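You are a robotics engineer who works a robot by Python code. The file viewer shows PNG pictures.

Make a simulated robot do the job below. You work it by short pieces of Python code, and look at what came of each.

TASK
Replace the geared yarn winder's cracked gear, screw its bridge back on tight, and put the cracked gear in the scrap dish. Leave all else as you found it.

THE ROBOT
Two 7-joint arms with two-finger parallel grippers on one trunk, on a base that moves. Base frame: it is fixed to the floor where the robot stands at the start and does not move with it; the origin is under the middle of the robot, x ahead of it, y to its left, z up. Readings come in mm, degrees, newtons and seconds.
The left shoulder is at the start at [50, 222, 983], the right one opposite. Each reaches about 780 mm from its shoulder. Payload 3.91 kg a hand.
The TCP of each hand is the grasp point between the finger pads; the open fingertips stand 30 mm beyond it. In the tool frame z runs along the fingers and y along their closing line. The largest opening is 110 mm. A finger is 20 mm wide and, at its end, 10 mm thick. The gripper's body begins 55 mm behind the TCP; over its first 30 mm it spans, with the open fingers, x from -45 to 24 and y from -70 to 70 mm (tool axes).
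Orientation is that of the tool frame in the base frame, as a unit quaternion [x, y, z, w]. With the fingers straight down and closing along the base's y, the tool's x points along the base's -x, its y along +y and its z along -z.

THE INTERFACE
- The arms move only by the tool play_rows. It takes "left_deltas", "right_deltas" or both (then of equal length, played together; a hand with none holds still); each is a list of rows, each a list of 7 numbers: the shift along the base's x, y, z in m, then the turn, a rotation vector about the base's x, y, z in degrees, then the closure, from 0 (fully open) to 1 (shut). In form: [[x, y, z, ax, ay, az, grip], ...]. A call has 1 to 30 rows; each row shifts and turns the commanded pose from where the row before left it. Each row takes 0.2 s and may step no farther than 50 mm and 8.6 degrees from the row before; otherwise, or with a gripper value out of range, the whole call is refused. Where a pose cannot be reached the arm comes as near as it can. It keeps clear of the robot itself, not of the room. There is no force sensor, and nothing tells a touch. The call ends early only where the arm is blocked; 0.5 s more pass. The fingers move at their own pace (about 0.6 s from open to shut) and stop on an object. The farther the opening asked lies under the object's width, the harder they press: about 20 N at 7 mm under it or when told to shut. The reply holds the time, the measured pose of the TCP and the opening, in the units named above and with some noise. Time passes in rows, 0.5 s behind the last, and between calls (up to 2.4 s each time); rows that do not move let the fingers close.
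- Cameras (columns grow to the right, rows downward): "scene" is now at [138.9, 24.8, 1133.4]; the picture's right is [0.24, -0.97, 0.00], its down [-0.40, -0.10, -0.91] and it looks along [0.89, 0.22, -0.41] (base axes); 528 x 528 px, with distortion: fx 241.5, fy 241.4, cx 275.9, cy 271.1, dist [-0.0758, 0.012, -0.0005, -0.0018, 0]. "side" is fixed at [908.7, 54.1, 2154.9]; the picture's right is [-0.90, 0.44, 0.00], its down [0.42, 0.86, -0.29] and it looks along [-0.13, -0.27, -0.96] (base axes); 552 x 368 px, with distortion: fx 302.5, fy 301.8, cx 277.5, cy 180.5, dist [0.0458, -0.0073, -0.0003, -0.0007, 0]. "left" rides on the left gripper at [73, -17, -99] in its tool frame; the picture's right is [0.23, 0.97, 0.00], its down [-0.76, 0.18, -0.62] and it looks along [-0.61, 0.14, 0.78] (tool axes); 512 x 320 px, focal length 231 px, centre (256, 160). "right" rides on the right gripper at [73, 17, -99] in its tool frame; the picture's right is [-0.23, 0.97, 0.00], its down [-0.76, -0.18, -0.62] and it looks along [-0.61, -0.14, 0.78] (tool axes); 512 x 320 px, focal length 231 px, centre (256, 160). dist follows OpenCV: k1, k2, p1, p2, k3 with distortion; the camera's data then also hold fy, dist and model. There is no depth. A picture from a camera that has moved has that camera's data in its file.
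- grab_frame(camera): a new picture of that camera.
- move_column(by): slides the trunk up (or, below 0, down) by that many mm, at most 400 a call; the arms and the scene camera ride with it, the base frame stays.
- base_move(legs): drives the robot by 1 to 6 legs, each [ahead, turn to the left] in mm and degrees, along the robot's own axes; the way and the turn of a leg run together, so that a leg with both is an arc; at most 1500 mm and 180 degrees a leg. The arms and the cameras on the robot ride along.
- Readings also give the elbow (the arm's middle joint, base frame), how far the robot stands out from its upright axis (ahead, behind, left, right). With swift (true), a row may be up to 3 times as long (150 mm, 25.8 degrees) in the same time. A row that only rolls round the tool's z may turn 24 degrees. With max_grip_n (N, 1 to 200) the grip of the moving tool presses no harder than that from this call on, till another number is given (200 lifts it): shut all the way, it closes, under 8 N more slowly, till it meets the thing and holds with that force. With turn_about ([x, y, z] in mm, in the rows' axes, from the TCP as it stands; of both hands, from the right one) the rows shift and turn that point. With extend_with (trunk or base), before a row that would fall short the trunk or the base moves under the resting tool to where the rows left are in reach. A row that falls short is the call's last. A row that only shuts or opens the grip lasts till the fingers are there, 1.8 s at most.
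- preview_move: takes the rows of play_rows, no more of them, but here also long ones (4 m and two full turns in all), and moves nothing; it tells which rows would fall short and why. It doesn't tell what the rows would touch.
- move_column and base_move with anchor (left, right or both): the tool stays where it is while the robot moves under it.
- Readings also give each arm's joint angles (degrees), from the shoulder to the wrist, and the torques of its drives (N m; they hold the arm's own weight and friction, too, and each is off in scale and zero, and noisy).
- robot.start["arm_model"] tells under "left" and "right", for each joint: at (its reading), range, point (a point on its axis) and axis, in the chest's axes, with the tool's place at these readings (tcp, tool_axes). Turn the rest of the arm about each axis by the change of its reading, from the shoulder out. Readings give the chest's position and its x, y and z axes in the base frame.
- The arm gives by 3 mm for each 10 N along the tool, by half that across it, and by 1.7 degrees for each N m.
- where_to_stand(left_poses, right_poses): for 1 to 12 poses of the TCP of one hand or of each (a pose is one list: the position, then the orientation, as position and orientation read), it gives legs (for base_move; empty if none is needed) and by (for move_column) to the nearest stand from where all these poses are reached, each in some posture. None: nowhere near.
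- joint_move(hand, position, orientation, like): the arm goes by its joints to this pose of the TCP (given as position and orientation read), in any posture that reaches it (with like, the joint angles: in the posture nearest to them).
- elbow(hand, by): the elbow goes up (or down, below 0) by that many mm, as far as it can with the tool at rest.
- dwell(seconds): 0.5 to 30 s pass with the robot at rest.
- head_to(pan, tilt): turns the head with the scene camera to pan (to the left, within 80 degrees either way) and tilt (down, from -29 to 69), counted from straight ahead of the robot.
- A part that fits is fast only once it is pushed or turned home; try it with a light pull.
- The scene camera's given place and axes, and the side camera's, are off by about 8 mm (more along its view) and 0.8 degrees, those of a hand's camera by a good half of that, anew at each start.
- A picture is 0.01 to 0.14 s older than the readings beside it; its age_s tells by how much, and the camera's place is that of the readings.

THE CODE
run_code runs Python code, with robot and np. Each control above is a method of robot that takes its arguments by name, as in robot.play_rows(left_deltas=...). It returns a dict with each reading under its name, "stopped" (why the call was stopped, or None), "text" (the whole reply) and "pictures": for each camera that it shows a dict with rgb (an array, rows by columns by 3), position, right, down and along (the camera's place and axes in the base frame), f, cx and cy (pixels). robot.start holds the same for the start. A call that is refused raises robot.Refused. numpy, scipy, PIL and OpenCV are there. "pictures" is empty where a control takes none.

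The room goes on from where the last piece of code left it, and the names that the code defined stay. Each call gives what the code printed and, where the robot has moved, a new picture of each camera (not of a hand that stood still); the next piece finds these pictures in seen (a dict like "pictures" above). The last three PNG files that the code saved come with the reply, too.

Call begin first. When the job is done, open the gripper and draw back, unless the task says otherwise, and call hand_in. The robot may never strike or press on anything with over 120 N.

Request:
begin()

```text
The code runs in /workdir/runs/start0.
t: 0.0
left_position: [244.6, 236.8, 1128.1]
left_orientation: [0.0, 1.0, 0.0, 0.0]
left_opening: 110.0
left_joint angles: [0.1, 133.7, 49.7, 105.0, -29.9, 110.8, -131.8]
left_joint torques: [2.35, 5.51, 3.03, -5.72, 0.02, -0.01, 0.01]
left_elbow: [64.9, 428.1, 1201.4]
right_position: [340.5, -28.1, 1089.0]
right_orientation: [0.0, 1.0, 0.0, 0.0]
right_opening: 110.1
right_joint angles: [122.9, 14.7, -72.6, 85.1, -57.1, 115.2, -97.0]
right_joint torques: [10.45, 2.21, 3.58, -1.67, -0.05, -0.04, 0.03]
right_elbow: [292.1, -275.7, 1144.7]
trunk travel left (down, up): [-225.0, 257.0]
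robot x, y, heading: [-1.2, -0.7, -0.1]
stands out: [385.0, 293.0, 501.0, 346.0]
chest position: [-0.2, 1.0, 983.3]
chest axes: [[1.0, 0.0, 0.0], [0.0, 1.0, 0.0], [0.0, 0.0, 1.0]]
head pan, tilt: [14.1, 24.0]
at 0 s; pictures: scene, right, left, side
```

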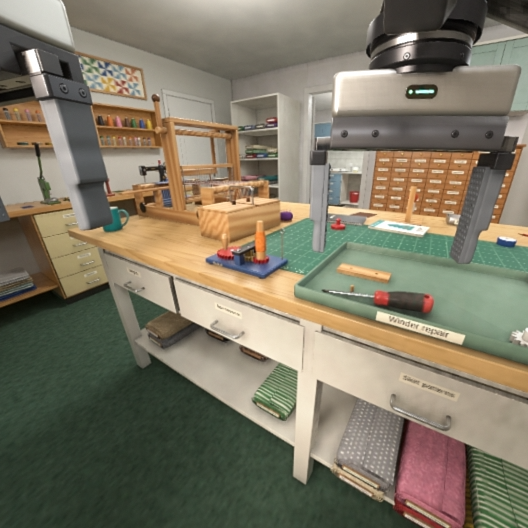

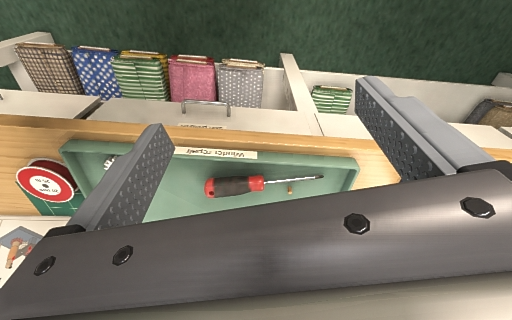

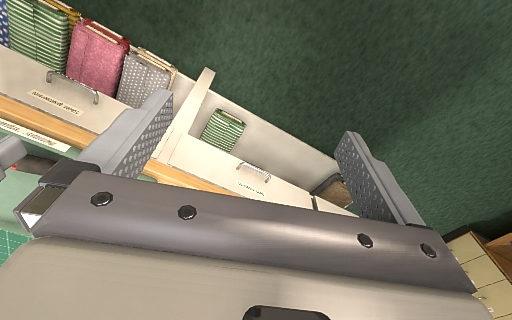

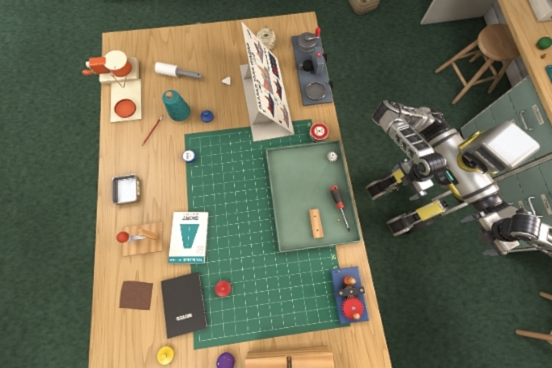

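```python
from PIL import Image
import cv2
print(robot.start.keys())
print(robot.start['arm_model'])
for k,p in robot.start['pictures'].items():
    print(k, {a:(b if a!='rgb' else b.shape) for a,b in p.items()})
def save(p,name,box=None,s=3):
    im = p['rgb'] if isinstance(p,dict) else p
    if box is not None:
        x0,y0,x1,y1=box; im=im[y0:y1,x0:x1]
    im=cv2.resize(im,None,fx=s,fy=s,interpolation=cv2.INTER_CUBIC)
    Image.fromarray(im).save(name)
P=robot.start['pictures']
save(P['side'],'a.png',(70,0,400,368),3)
save(P['scene'],'b.png',(170,160,528,380),4)
```

```text
dict_keys(['stopped', 'text', 't', 'left_position', 'left_orientation', 'left_opening', 'left_joint angles', 'left_joint torques', 'left_elbow', 'right_position', 'right_orientation', 'right_opening', 'right_joint angles', 'right_joint torques', 'right_elbow', 'trunk travel left (down, up)', 'robot x, y, heading', 'stands out', 'chest position', 'chest axes', 'head pan, tilt', 'pictures', 'arm_model'])
{'left': {'at': [0.14, 133.73, 49.7, 104.98, -29.89, 110.76, -131.82], 'range': [[-66.0, 170.0], [-23.0, 147.0], [-147.0, 147.0], [2.0, 144.0], [-164.0, 164.0], [-115.0, 115.0], [-172.0, 172.0]], 'point': [[50.0, 157.8, 0.0], [50.0, 222.2, 0.0], [49.9, 286.8, 61.7], [62.4, 426.7, 216.8], [123.2, 373.8, 265.7], [245.5, 237.5, 335.3], [245.5, 237.5, 280.3]], 'axis': [[0.0, -1.0, 0.0], [1.0, 0.0, 0.0024], [0.0016, -0.7226, -0.6912], [0.7637, 0.4471, -0.4656], [-0.624, 0.696, -0.3552], [0.7445, 0.6677, 0.0003], [-0.0007, 0.0004, 1.0]], 'slides': [False, False, False, False, False, False, False], 'tcp': [245.6, 237.5, 145.3], 'tool_axes': [[-1.0, -0.0012, -0.0007], [-0.0012, 1.0, -0.0004], [0.0007, -0.0004, -1.0]]}, 'right': {'at': [122.9, 14.74, -72.62, 85.14, -57.14, 115.16, -96.95], 'range': [[-66.0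, 170.0], [-23.0, 147.0], [-147.0, 147.0], [2.0, 144.0], [-164.0, 164.0], [-115.0, 115.0], [-172.0, 172.0]], 'point': [[50.0, -157.8, 0.0], [50.0, -222.2, 0.0], [122.5, -244.9, 46.9], [292.5, -279.5, 164.0], [318.7, -203.3, 213.1], [340.3, -27.5, 296.5], [340.3, -27.4, 241.5]], 'axis': [[0.0, -1.0, 0.0], [0.5432, 0.0, -0.8396], [0.812, -0.2544, 0.5253], [-0.5822, -0.2889, 0.76], [0.1102, 0.898, 0.4259], [-0.9925, 0.1219, -0.0001], [0.0002, 0.0008, -1.0]], 'slides': [False, False, False, False, False, False, False], 'tcp': [340.4, -27.3, 106.5], 'tool_axes': [[-1.0, 0.0008, -0.0002], [0.0008, 1.0, 0.0008], [0.0002, 0.0008, -1.0]]}}
scene {'position': array([ 138.9,   24.8, 1133.4]), 'right': array([ 0.2432, -0.97  ,  0.    ]), 'down': array([-0.3951, -0.0991, -0.9133]), 'along': array([ 0.8859,  0.2221, -0.4074]), 'f': 241.5, 'cx': 275.9, 'cy': 271.1, 'fy': 241.4, 'dist': array([-0.0758,  0.012 , -0.0005, -0.0018,  0.    ]), 'model': 'radial', 'age_s': 0.051, 'rgb': (528, 528, 3)}
right {'position': array([ 267.3,  -11.1, 1187.7]), 'right': array([0.2277, 0.9738, 0.0015]), 'down': array([ 0.7615, -0.179 ,  0.6229]), 'along': array([ 0.6068, -0.1407, -0.7823]), 'f': 231.3, 'cx': 256.0, 'cy': 160.0, 'age_s': 0.035, 'rgb': (320, 512, 3)}
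left {'position': array([ 171.2,  219. , 1227.9]), 'right': array([-0.2276,  0.9738, -0.0016]), 'down': array([0.7603, 0.1788, 0.6245]), 'along': array([ 0.6084,  0.1409, -0.7811]), 'f': 231.3, 'cx': 256.0, 'cy': 160.0, 'age_s': 0.038, 'rgb': (320, 512, 3)}
side {'position': array([ 908.7,   54.1, 2154.9]), 'right': array([-0.8999,  0.436 ,  0.    ]), 'down': array([ 0.4167,  0.86  , -0.2944]), 'along': array([-0.1284, -0.265 , -0.9557]), 'f': 302.5, 'cx': 277.5, 'cy': 180.5, 'fy': 301.8, 'dist': array([ 0.0458, -0.0073, -0.0003, -0.0007,  0.    ]), 'model': 'radial', 'age_s': 0.045, 'rgb': (368, 552, 3)}
at 0 s; pictures: a.png, b.png
```

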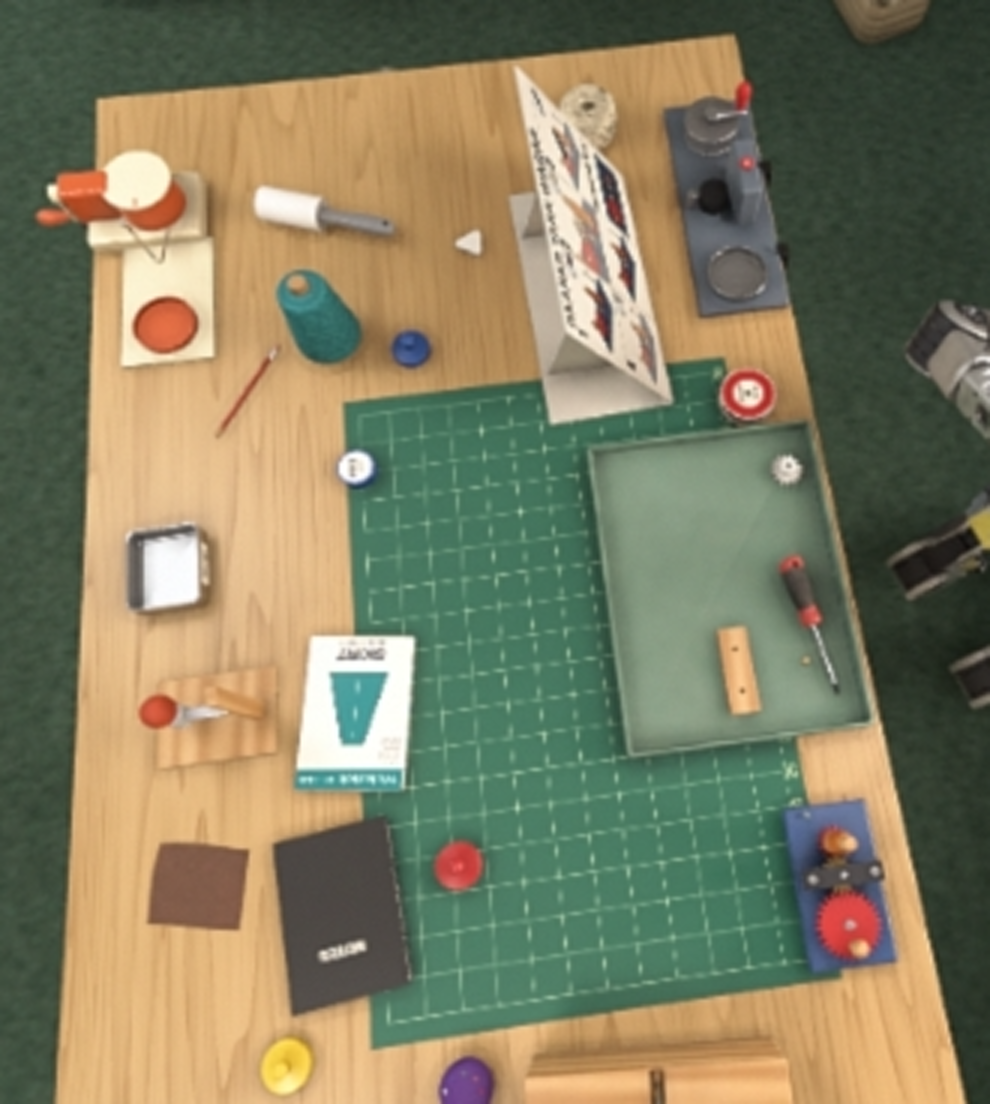

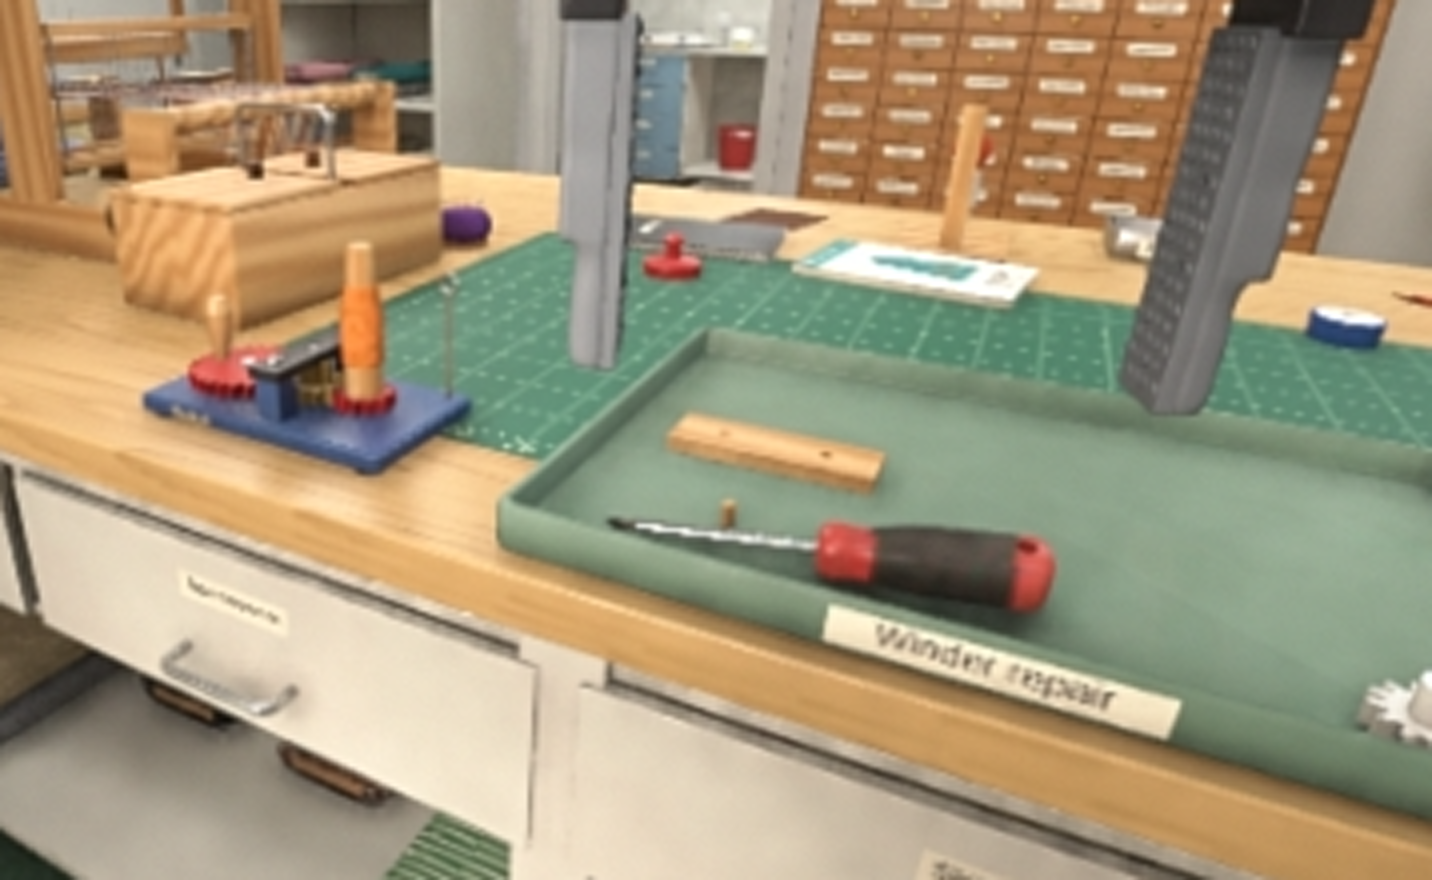

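```python
from scipy.spatial.transform import Rotation as Rot
np.set_printoptions(precision=2,suppress=True,linewidth=150)
def Rc(p): return np.array([p['right'],p['down'],p['along']]).T
def Kmat(p): return np.array([[p['f'],0,p['cx']],[0,p.get('fy',p['f']),p['cy']],[0,0,1.]])
def ray(p,u,v):
    if 'dist' in p and p['dist'] is not None:
        xy=cv2.undistortPointsIter(np.array([[[u,v]]],float),Kmat(p),np.array(p['dist'],float),None,None,(3,50,1e-9))[0,0]
    else: xy=((u-p['cx'])/p['f'],(v-p['cy'])/p['f'])
    d=Rc(p)@np.array([xy[0],xy[1],1.]); return np.array(p['position'],float), d/np.linalg.norm(d)
def onz(p,u,v,z):
    o,d=ray(p,u,v); return o+d*(z-o[2])/d[2]
def proj(p,X):
    X=np.atleast_2d(np.array(X,float)); Y=(X-p['position'])@Rc(p)
    dist=np.array(p['dist'],float) if p.get('dist') is not None else np.zeros(5)
    uv,_=cv2.projectPoints(Y,np.zeros(3),np.zeros(3),Kmat(p),dist); return uv[:,0,:].squeeze()
def tri(obs):
    A=np.zeros((3,3));b=np.zeros(3);rs=[]
    for p,u,v in obs:
        o,d=ray(p,u,v);M=np.eye(3)-np.outer(d,d);A+=M;b+=M@o;rs.append((o,M))
    X=np.linalg.solve(A,b); return X,np.array([np.linalg.norm(M@(X-o)) for o,M in rs])
S0=P['side'];C0=P['scene']
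print('red weight',tri([(S0,223,288),(C0,338,226)]))
print('tray corner',tri([(S0,279.5,251.5),(C0,347,242.5)]))
print('tray corner near',tri([(S0,360,241),(C0,295,285)]))
print('sd tip',tri([(S0,348.5,230.5),(C0,322.5,290.5)]))
print('winder corner',tri([(S0,358,267),(C0,262.5,276)]))
print('winder corner',tri([(S0,368,321),(C0,206,260)]))
r=robot.head_to(pan=-45,tilt=25)
print(r['text'])
```

```text
red weight (array([1120.38,   11.41,  907.78]), array([2.88, 2.88]))
tray corner (array([864.66, -16.5 , 918.16]), array([2.11, 2.11]))
tray corner near (array([554.77,  87.59, 916.59]), array([2.96, 2.96]))
sd tip (array([571.66,  32.65, 902.49]), array([4.67, 4.67]))
winder corner (array([609.32, 171.4 , 901.52]), array([2.39, 2.39]))
winder corner (array([675.24, 352.61, 898.4 ]), array([0.34, 0.34]))
t: 1.7
left_position: [244.6, 236.8, 1128.1]
left_orientation: [0.0, 1.0, 0.0, 0.0]
left_opening: 110.0
left_joint angles: [0.1, 133.7, 49.7, 105.0, -29.9, 110.8, -131.8]
left_joint torques: [2.25, 5.48, 3.09, -5.59, 0.03, -0.04, -0.01]
left_elbow: [64.9, 428.1, 1201.4]
right_position: [340.5, -28.1, 1089.0]
right_orientation: [0.0, 1.0, 0.0, 0.0]
right_opening: 110.1
right_joint angles: [122.9, 14.7, -72.6, 85.1, -57.1, 115.2, -97.0]
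right_joint torques: [10.59, 2.33, 3.55, -1.69, -0.05, -0.05, 0.03]
right_elbow: [292.1, -275.7, 1144.7]
trunk travel left (down, up): [-225.0, 257.0]
robot x, y, heading: [-1.2, -0.7, -0.1]
stands out: [385.0, 293.0, 501.0, 346.0]
chest position: [-0.2, 1.0, 983.3]
chest axes: [[1.0, 0.0, 0.0], [0.0, 1.0, 0.0], [0.0, 0.0, 1.0]]
head pan, tilt: [-44.9, 25.0]
at 2 s; pictures: scene, side
```

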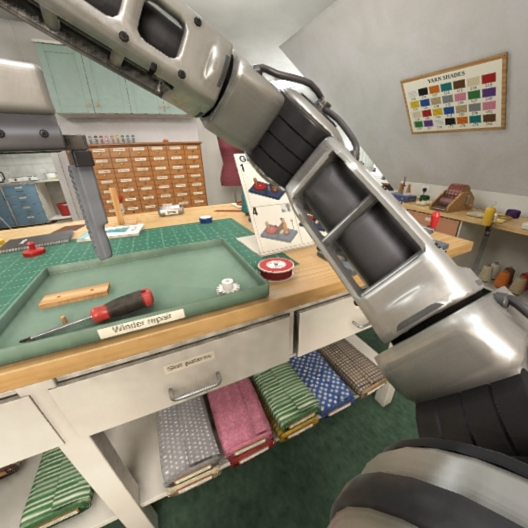

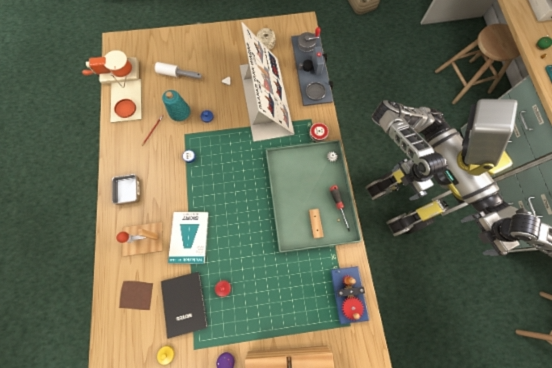

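```python
for n,uv,z in [('tbl c1',(316,12),890),('tbl edge',(391,360),890),('tbl c far',(102,33),890),('card front l',(294,134),890),('card back l',(253,141),890),('card top l',(260,110),1100),('card top r',(242,22),1100),
  ('gear',(332,156),905),('sd handle end',(334,186),905),('block',(316,223),900),('dish',(126,189),900),('tape',(319,131),910),('press dish',(316,91),900),('winder c',(350,292),920),('orange',(125,108),900),('tray1',(266,149),915),('tray2',(340,141),915)]:
    print(n,onz(S0,*uv,z))
S1=seen['scene']
save(S1,'a.png',(130,130,400,330),5)
save(S0,'b.png',(230,10,345,150),8)
print({a:(b if a!='rgb' else b.shape) for a,b in S1.items()})
```

```text
tbl c1 [  158.1  -1035.45   890.  ]
tbl edge [665.55 500.11 890.  ]
tbl c far [ 1191.56 -1376.74   890.  ]
card front l [ 573.07 -464.94  890.  ]
card back l [ 756.88 -515.    890.  ]
card top l [ 702.29 -529.1  1100.  ]
card top r [ 592.99 -945.94 1100.  ]
gear [ 474.02 -289.62  905.  ]
sd handle end [ 533.24 -164.39  905.  ]
block [676.88 -57.44 900.  ]
dish [1336.57 -540.59  900.  ]
tape [ 469.94 -420.61  910.  ]
press dish [ 380.84 -615.47  900.  ]
winder c [688.41 232.91 920.  ]
orange [1220.47 -916.58  900.  ]
tray1 [ 724.15 -443.55  915.  ]
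tray2 [ 410.86 -334.37  915.  ]
{'position': array([ 111.9,  -71.8, 1131.6]), 'right': array([-0.71, -0.71,  0.  ]), 'down': array([-0.3 ,  0.3 , -0.91]), 'along': array([ 0.64, -0.64, -0.42]), 'f': 241.5, 'cx': 275.9, 'cy': 271.1, 'fy': 241.4, 'dist': array([-0.08,  0.01, -0.  , -0.  ,  0.  ]), 'model': 'radial', 'age_s': 0.047, 'rgb': (528, 528, 3)}
at 2 s; pictures: a.png, b.png
```

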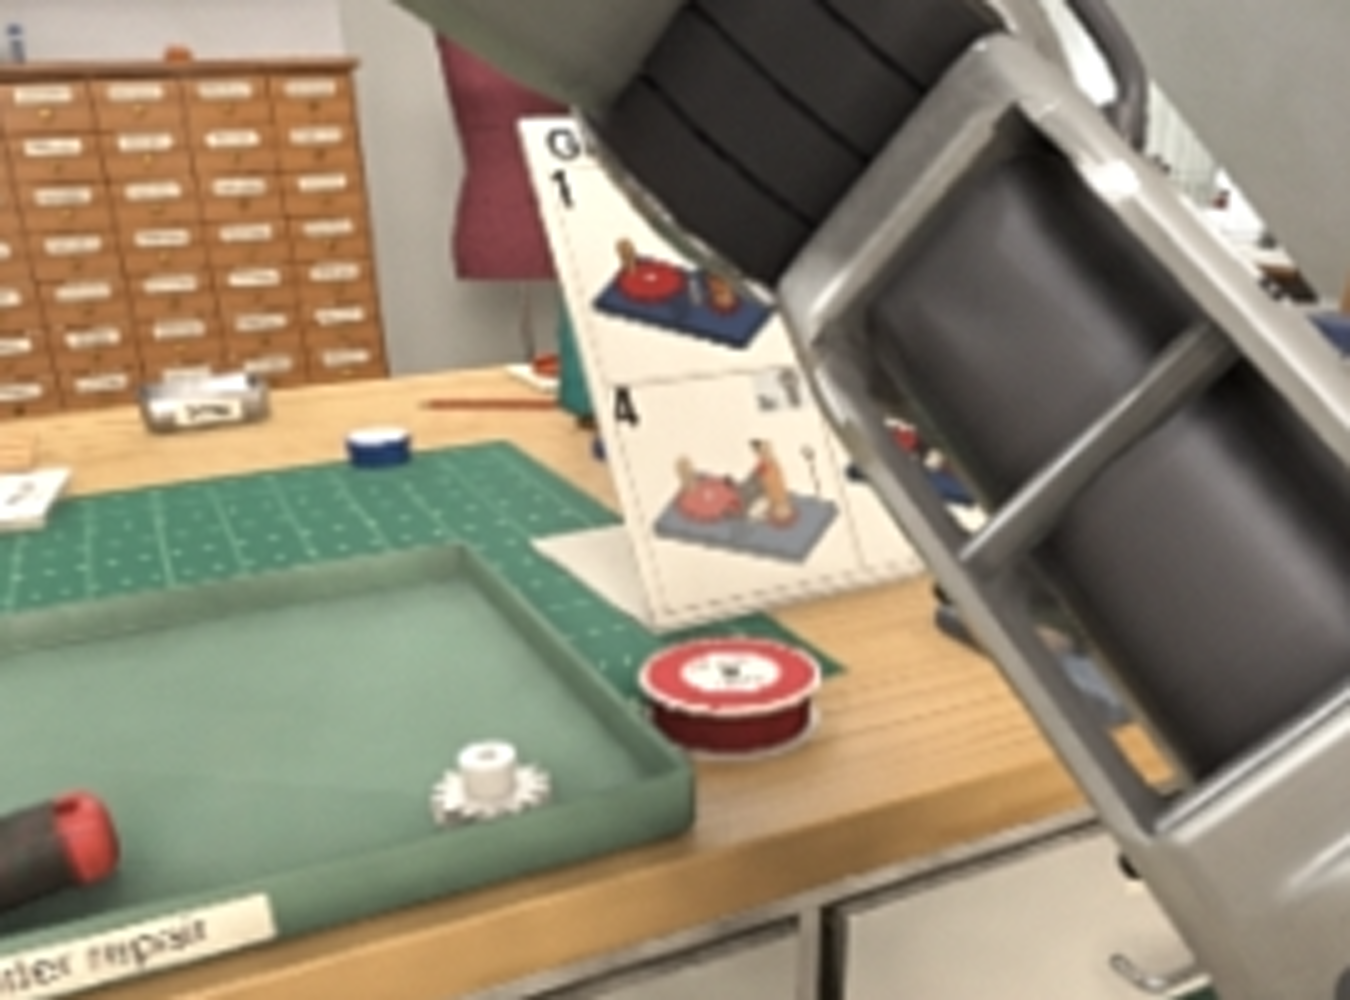

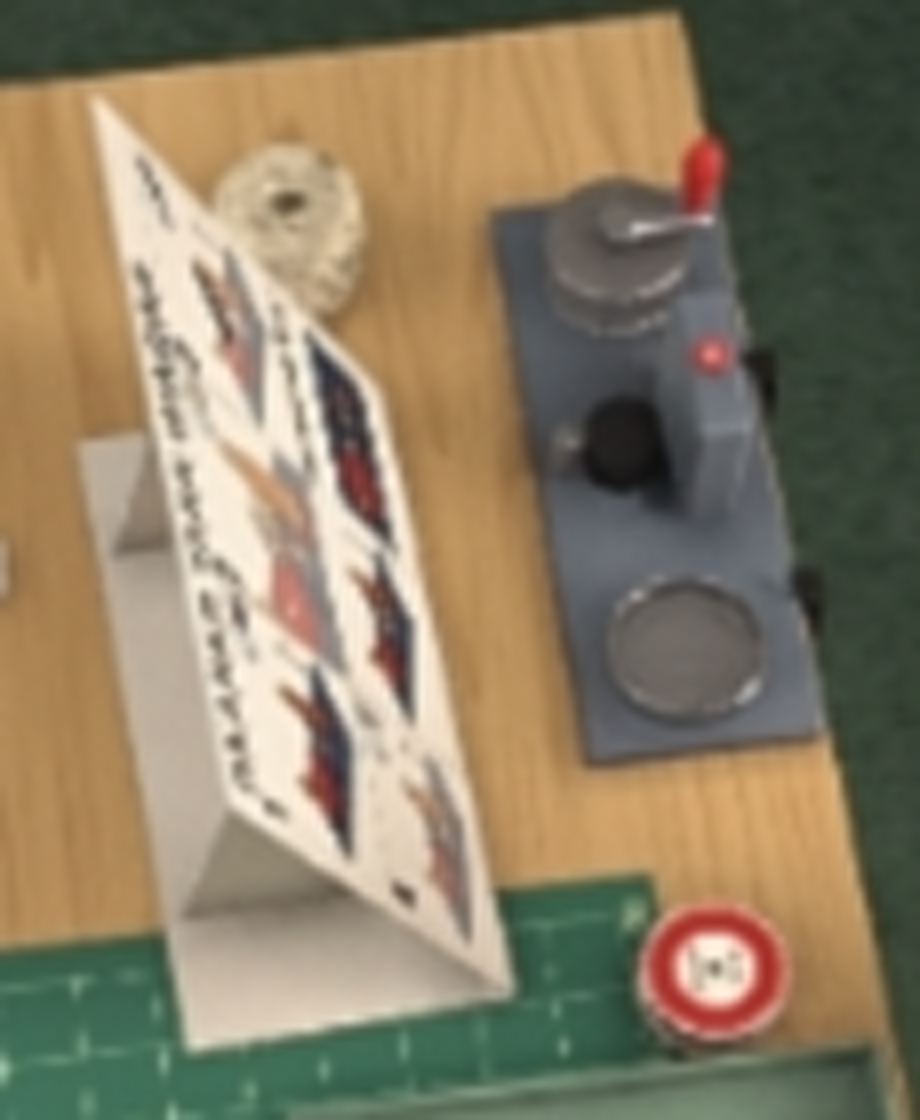

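```python
import inspect, time
ST={'r':r}
def upd(r):
    ST['r']=r
    if r.get('stopped'): print('STOPPED:',r['stopped'])
    return r
def pose(h,r=None):
    r=r or ST['r']; return np.array(r[h+'_position'],float), Rot.from_quat(r[h+'_orientation'])
GR={'left':0.,'right':0.}
def mkrows(p0,R0,p1,R1,g,step=40,astep=7.5,n=None):
    dp=(np.array(p1,float)-p0); rv=(R1*R0.inv()).as_rotvec(degrees=True)
    if n is None: n=int(max(1,np.ceil(np.linalg.norm(dp)/step),np.ceil(np.linalg.norm(rv)/astep)))
    return [list(dp/n/1000)+list(rv/n)+[g] for i in range(n)]
def play(h,rows,**kw):
    r=None
    for i in range(0,len(rows),30):
        r=upd(robot.play_rows(**{h+'_deltas':[[float(x) for x in row] for row in rows[i:i+30]]},**kw))
        if r.get('stopped'): break
    return r
def prev(h,p1,R1=None,**kw):
    p0,R0=pose(h); R1=R0 if R1 is None else R1
    rows=mkrows(p0,R0,p1,R1,GR[h],**kw)
    if len(rows)>30: rows=mkrows(p0,R0,p1,R1,GR[h],n=30)
    return robot.preview_move(**{h+'_deltas':[[float(x) for x in row] for row in rows]})
def show(h=None):
    r=ST['r']
    for hh in ([h] if h else ['left','right']):
        p,R=pose(hh); M=R.as_matrix()
        print(hh,p,'x',M[:,0].round(3),'z',M[:,2].round(3),'open',r[hh+'_opening'],'q',r[hh+'_joint angles'],'elb',r[hh+'_elbow'])
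def frame(z,x):
    z=np.array(z,float);z/=np.linalg.norm(z);x=np.array(x,float);x=x-z*(x@z);x/=np.linalg.norm(x)
    return Rot.from_matrix(np.array([x,np.cross(z,x),z]).T)
Rcard=frame([0.75,-0.35,-0.6],[-0.5,0.2,-1])
print(prev('right',[340,-560,1130],Rcard)['text'])
print(inspect.signature(robot.play_rows)); print([m for m in dir(robot) if not m.startswith('_')])
print(robot.play_rows.__doc__)
```

```text
every row is in reach
(**given)
['Refused', 'start']
None
at 2 s; pictures: scene, side
```

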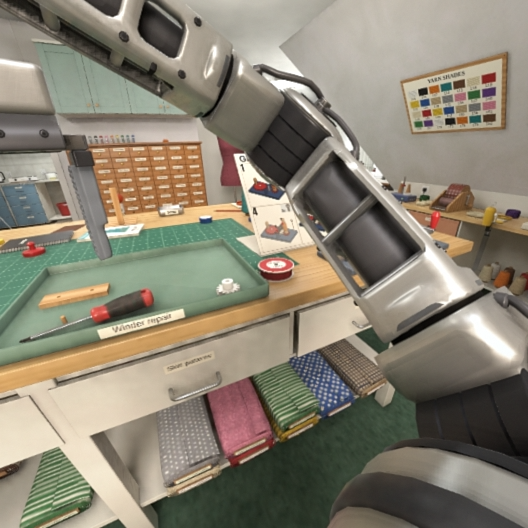

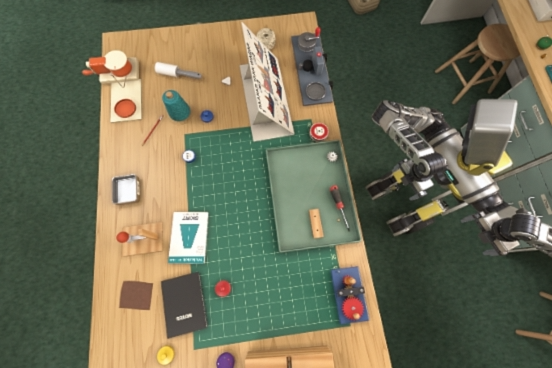

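```python
def goto(h,p1,R1=None,g=None,step=40,astep=7.5,n=None,**kw):
    p0,R0=pose(h); R1=R0 if R1 is None else R1
    if g is not None: GR[h]=g
    return play(h,mkrows(p0,R0,p1,R1,GR[h],step,astep,n),**kw)
goto('right',[345,-150,1170])
Rcard=frame([0.7,-0.3,-0.7],[-0.5,0.2,-1])
r=goto('right',[360,-580,1170],Rcard)
show('right'); print(r['pictures'].keys())
p=robot.grab_frame(camera='right')['pictures']['right']
save(p['rgb'][::-1,::-1].copy(),'a.png',None,3)
```

```text
right [ 360.1 -578.2 1169.8] x [-0.62  0.26 -0.74] z [ 0.68 -0.29 -0.68] open 110.1 q [153.5, 79.1, -94.2, 81.0, -106.2, 104.3, -166.5] elb [82.3, -510.7, 1050.6]
dict_keys([])
at 6 s; pictures: scene, right, side, a.png
```

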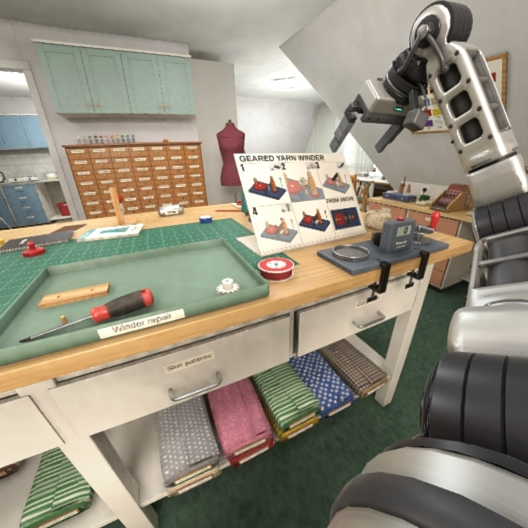

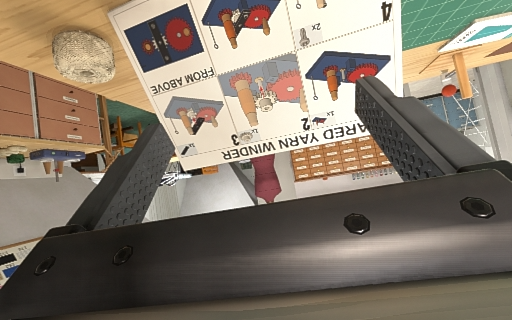

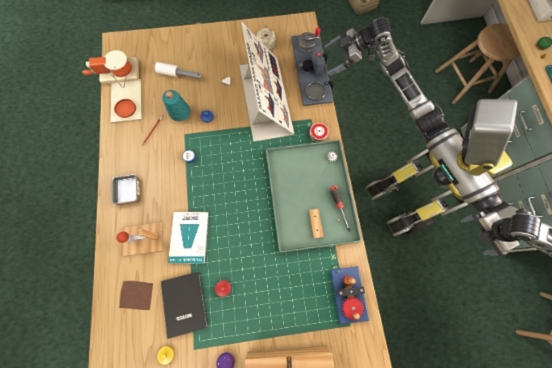

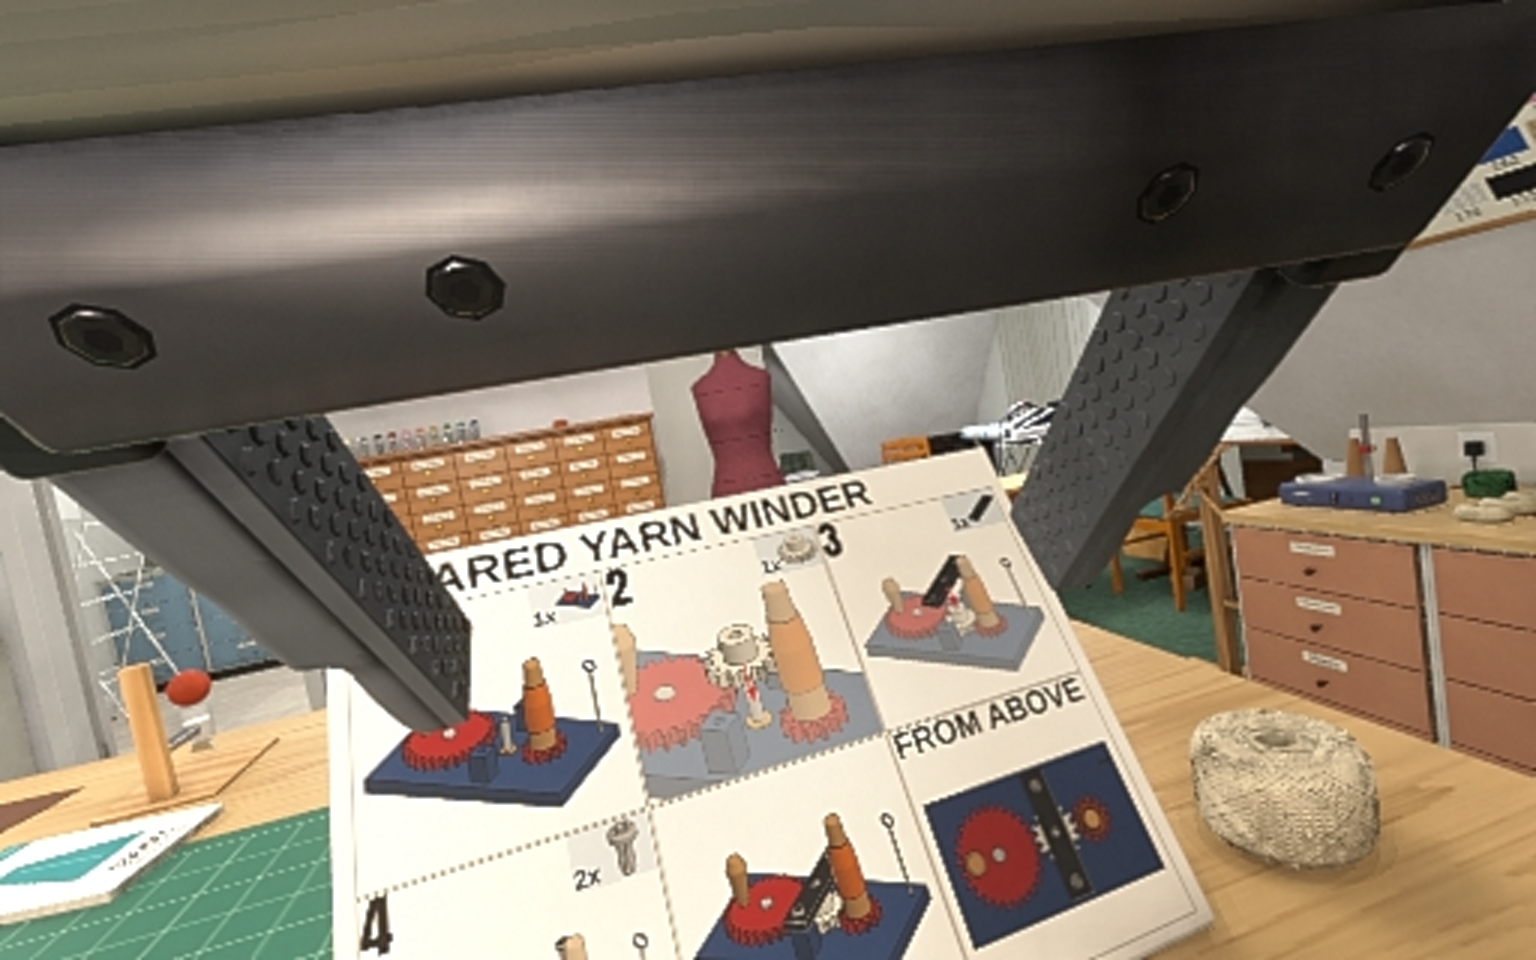

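```python
S2=seen['scene']; H=p
print('top r',tri([(S0,241.5,22),(S2,343,153),(H,512-985/3,320-448/3)]))
print('bot r',tri([(S0,278,58),(H,512-1212/3,320-928/3)]))
print('bot l',tri([(S0,294,134),(S2,260,255)]))
print('top l',tri([(S0,258.5,110),(S2,234,153.5)]))
print('press top',tri([(S0,318.7,54.3),(S2,400,221)]), tri([(S0,318,27.5),(S2,436,212)]))
save(S2,'a.png',(220,140,460,290),6)
```

```text
top r (array([ 605.19, -906.49, 1147.71]), array([ 4.73, 10.36,  9.46]))
bot r (array([ 454.87, -875.97,  872.87]), array([4.41, 4.41]))
bot l (array([ 572.26, -466.51,  894.88]), array([3.72, 3.72]))
top l (array([ 715.31, -507.25, 1148.03]), array([2.33, 2.33]))
press top (array([ 316.64, -733.14,  989.44]), array([0.95, 0.95])) (array([ 260.29, -852.26, 1006.93]), array([0.19, 0.19]))
at 6 s; pictures: a.png
```

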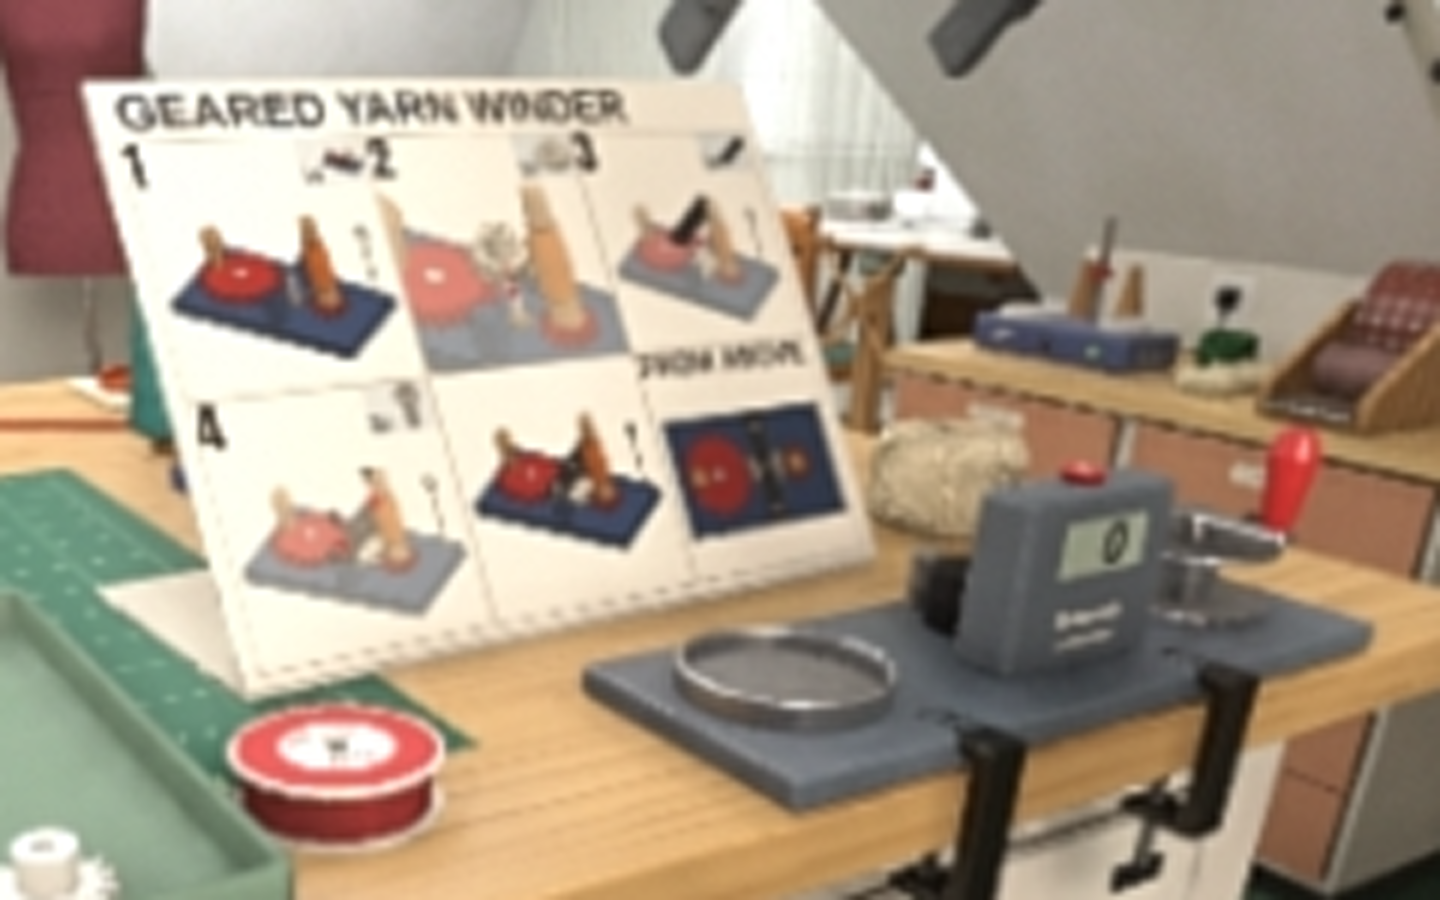

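```python
def grab(c): return robot.grab_frame(camera=c)['pictures'][c]
Rc2=frame([0.62,-0.17,-0.766],[-0.738,0.204,-0.643])
goto('right',[520,-690,1135],Rc2); show('right')
p1=grab('right')
goto('right',[490,-620,1050],Rc2); show('right')
p2=grab('right')
save(p1['rgb'][::-1,::-1][110:,60:450].copy(),'a.png',None,4)
save(p2['rgb'][::-1,::-1][110:,60:450].copy(),'b.png',None,4)
```

```text
right [ 397.2 -602.7 1161.6] x [-0.65  0.25 -0.72] z [ 0.67 -0.27 -0.69] open 110.1 q [160.4, 73.8, -111.4, 69.1, -100.3, 94.8, -172.4] elb [91.8, -504.5, 1073.6]
right [ 409.4 -605.5 1144.3] x [-0.66  0.25 -0.71] z [ 0.66 -0.25 -0.71] open 110.1 q [169.7, 72.6, -129.1, 68.8, -93.3, 88.4, -172.6] elb [80.9, -501.2, 1084.1]
at 7 s; pictures: scene, right, side, a.png, b.png
```

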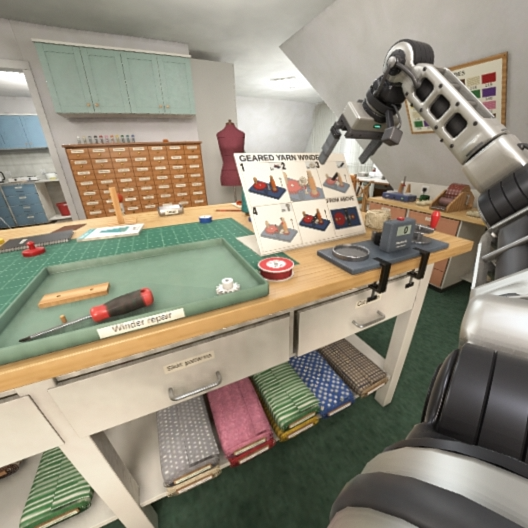

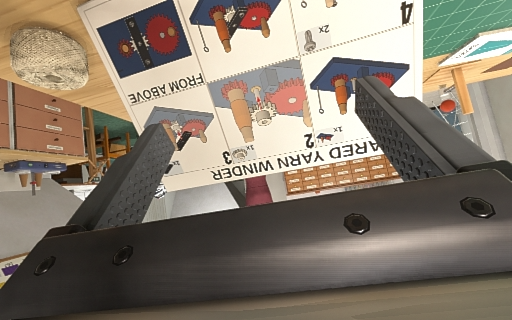

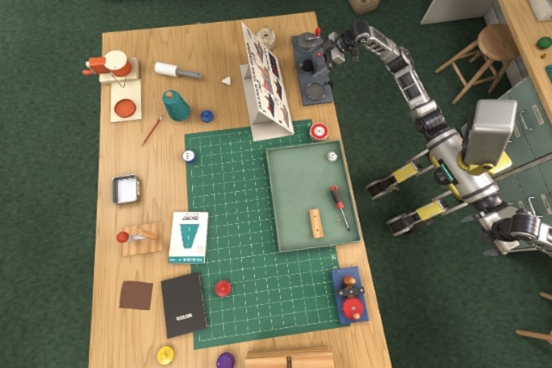

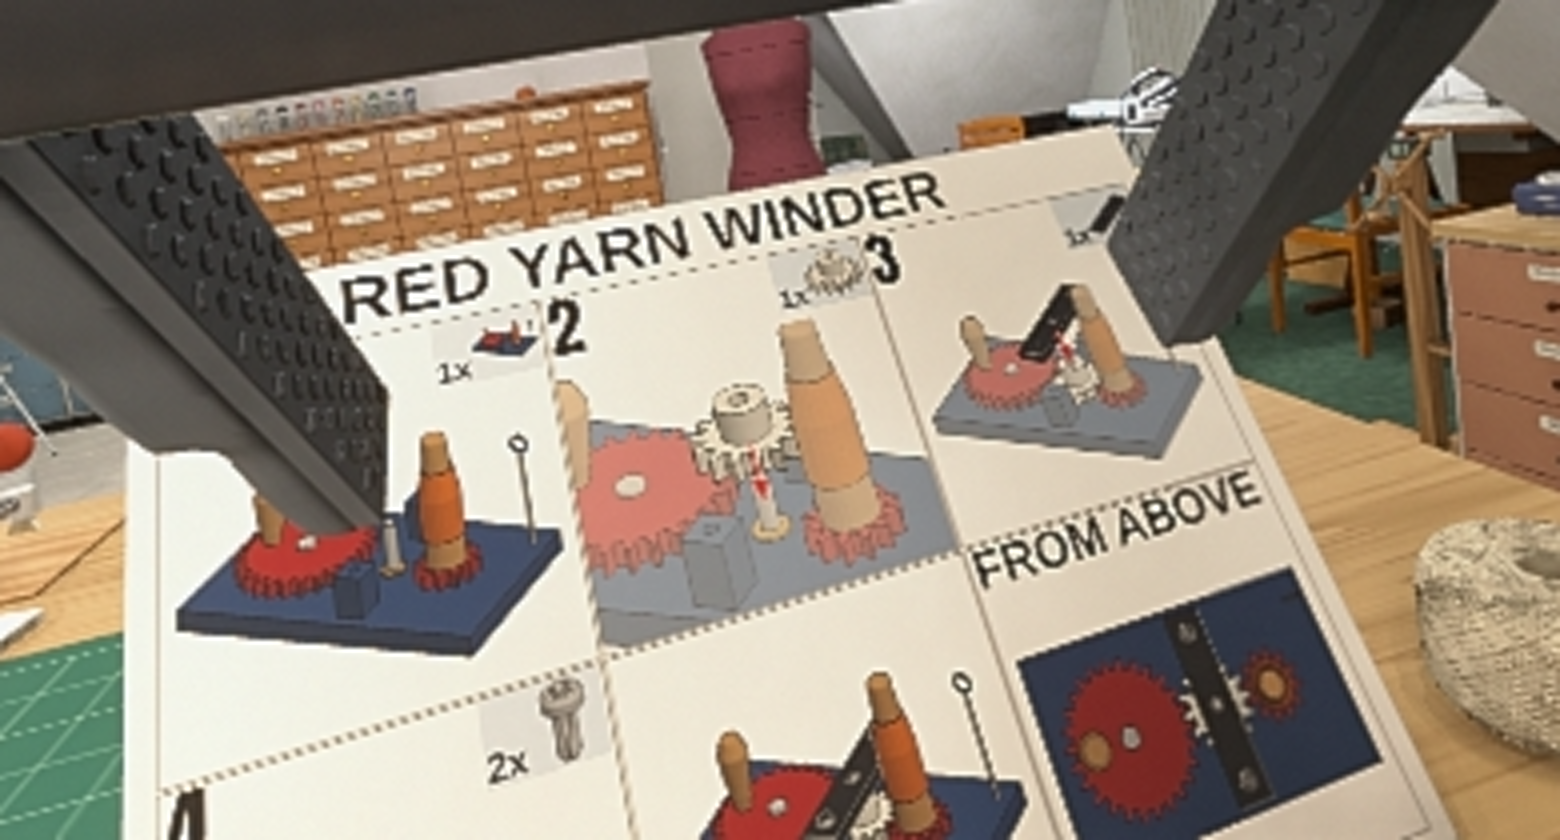

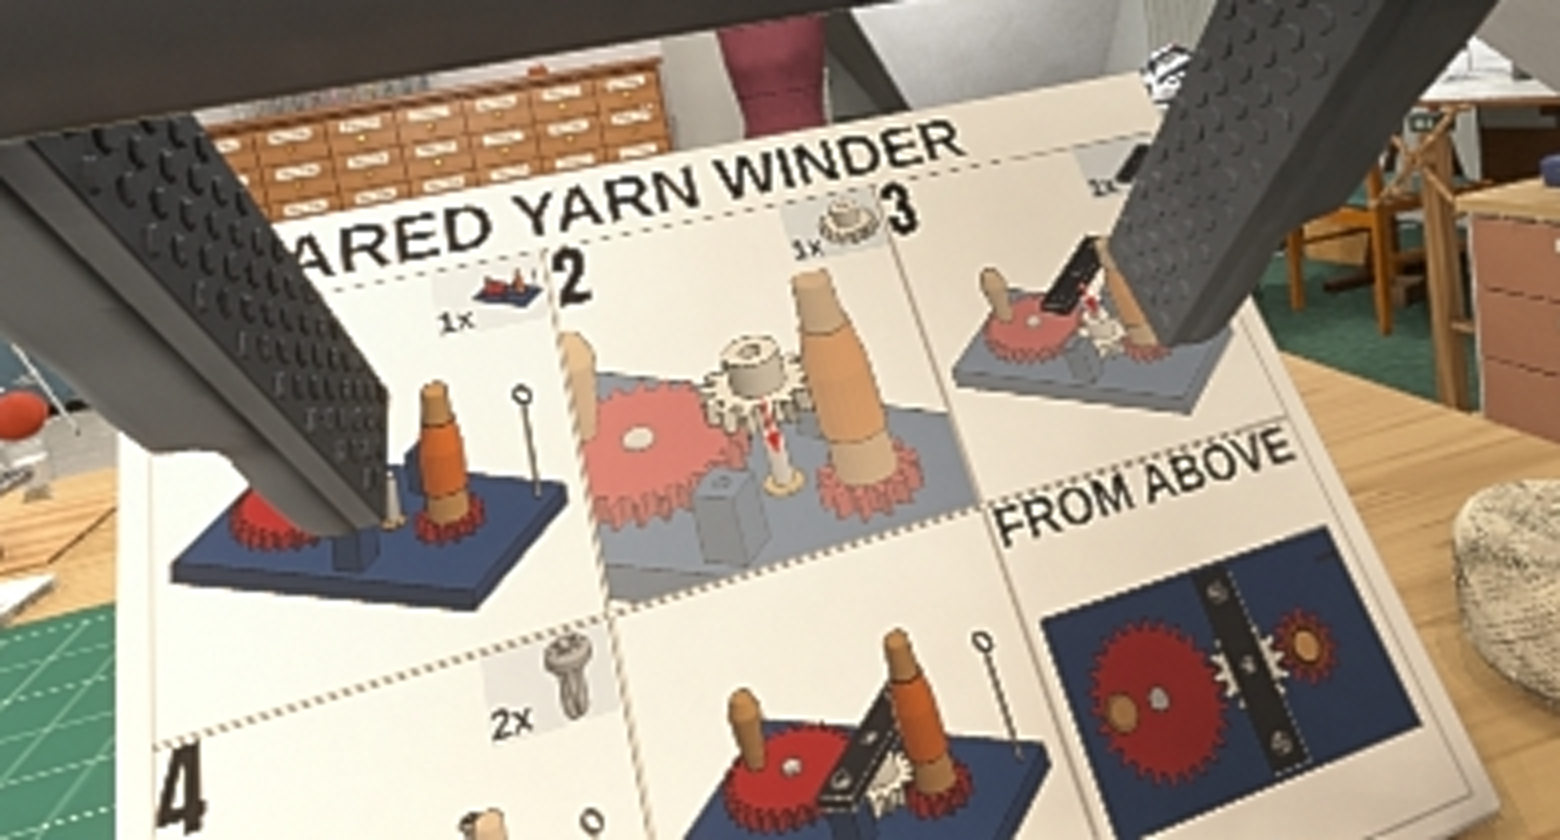

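```python
print(ST['r']['text'][:500])
AM=robot.start['arm_model']
def fk(h,q,full=False):
    m=AM[h]; R=np.eye(3); t=np.zeros(3); pts=[];axs=[]
    for i in range(7):
        a=np.array(m['axis'][i],float); a/=np.linalg.norm(a); p=np.array(m['point'][i],float)
        pts.append(R@p+t); axs.append(R@a)
        Ri=Rot.from_rotvec(a*np.radians(q[i]-m['at'][i])).as_matrix()
        t=t+R@(p-Ri@p); R=R@Ri
    pos=R@np.array(m['tcp'])+t; Rt=R@np.array(m['tool_axes']).T
    return (pos,Rt,np.array(pts),np.array(axs)) if full else (pos,Rt)
def chest(r=None):
    r=r or ST['r']; return np.array(r['chest position'],float), np.array(r['chest axes'],float).T
c,Rch=chest()
pos,Rt=fk('right',ST['r']['right_joint angles']); print(Rch@pos+c, (Rch@Rt).round(3)); show('right')
for h in AM:
    pos,Rt,pts,axs=fk(h,[0]*7,True); print(h,pos,'\n',Rt.round(2),'\n',np.hstack([pts,axs]))
def upd(r):
    ST['r']=r
    first=r['text'].split('t: ')[0] if not r['text'].startswith('t: ') else ''
    if r.get('stopped'): print('STOPPED:',r['stopped'])
    extra=[l for l in r['text'].split('\n') if l.split(':')[0] not in r]
    if extra: print('NOTE:',extra)
    return r
goto('right',[360,-560,1190],Rcard)
goto('right',[330,-280,1180],Rot.from_quat([0,1,0,0]))
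show()
```

```text
t: 7.4
left_position: [244.7, 236.7, 1128.1]
left_orientation: [0.0, 1.0, 0.0, 0.0]
left_opening: 110.0
left_joint angles: [0.1, 133.9, 49.8, 104.7, -29.8, 110.9, -131.9]
left_joint torques: [2.5, 5.73, 2.99, -5.34, 0.01, -0.02, 0.01]
left_elbow: [63.7, 424.0, 1200.6]
right_position: [409.4, -605.5, 1144.3]
right_orientation: [0.164, 0.909, -0.07, 0.376]
right_opening: 110.1
right_joint angles: [169.7, 72.6, -129.1, 68.8, -93.3, 88.4, -172.6]
right_joint torques: [5.47, -11.26, 3.91, 0.78, -0.17
[ 409.85 -605.99 1144.5 ] [[-0.66  0.35  0.66]
 [ 0.24  0.94 -0.25]
 [-0.71 -0.   -0.71]]
right [ 409.4 -605.5 1144.3] x [-0.66  0.25 -0.71] z [ 0.66 -0.25 -0.71] open 110.1 q [169.7, 72.6, -129.1, 68.8, -93.3, 88.4, -172.6] elb [80.9, -501.2, 1084.1]
left [  50.14  222.23 -775.65] 
 [[-1.  0.  0.]
 [ 0.  1.  0.]
 [-0.  0. -1.]] 
 [[  50.    157.8     0.      0.     -1.      0.  ]
 [  50.    222.2     0.      1.      0.     -0.  ]
 [  50.04  222.13  -89.33   -0.      0.      1.  ]
 [  70.08  222.24 -297.62   -0.     -1.      0.  ]
 [  50.11  222.23 -389.75    0.     -0.      1.  ]
 [  50.09  222.16 -585.65   -0.     -1.      0.  ]
 [  50.13  222.17 -640.65   -0.     -0.      1.  ]]
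right [  50.   -222.27 -775.64] 
 [[-1. -0. -0.]
 [-0.  1. -0.]
 [ 0. -0. -1.]] 
 [[  50.   -157.8     0.      0.     -1.      0.  ]
 [  50.   -222.2     0.     -1.      0.     -0.  ]
 [  50.   -222.18  -89.28   -0.      0.     -1.  ]
 [  69.95 -222.2  -297.64   -0.     -1.     -0.  ]
 [  50.01 -222.25 -389.86   -0.     -0.     -1.  ]
 [  49.98 -222.24 -585.64    0.     -1.      0.  ]
 [  49.92 -222.25 -640.64   -0.     -0.     -1.  ]]
left [ 244.5  236.5 1128.2] x [-1.  0.  0.] z [ 0.  0. -1.] open 110.0 q [0.1, 133.8, 49.7, 104.7, -29.8, 110.9, -131.9] elb [59.8, 424.4, 1197.3]
right [ 349.5 -430.1 1186.6] x [-0.89  0.17 -0.43] z [ 0.41 -0.14 -0.9 ] open 110.1 q [168.7, 59.9, -118.4, 80.6, -76.1, 115.9, -155.0] elb [91.3, -469.5, 1139.5]
at 10 s; pictures: scene, right, side
```

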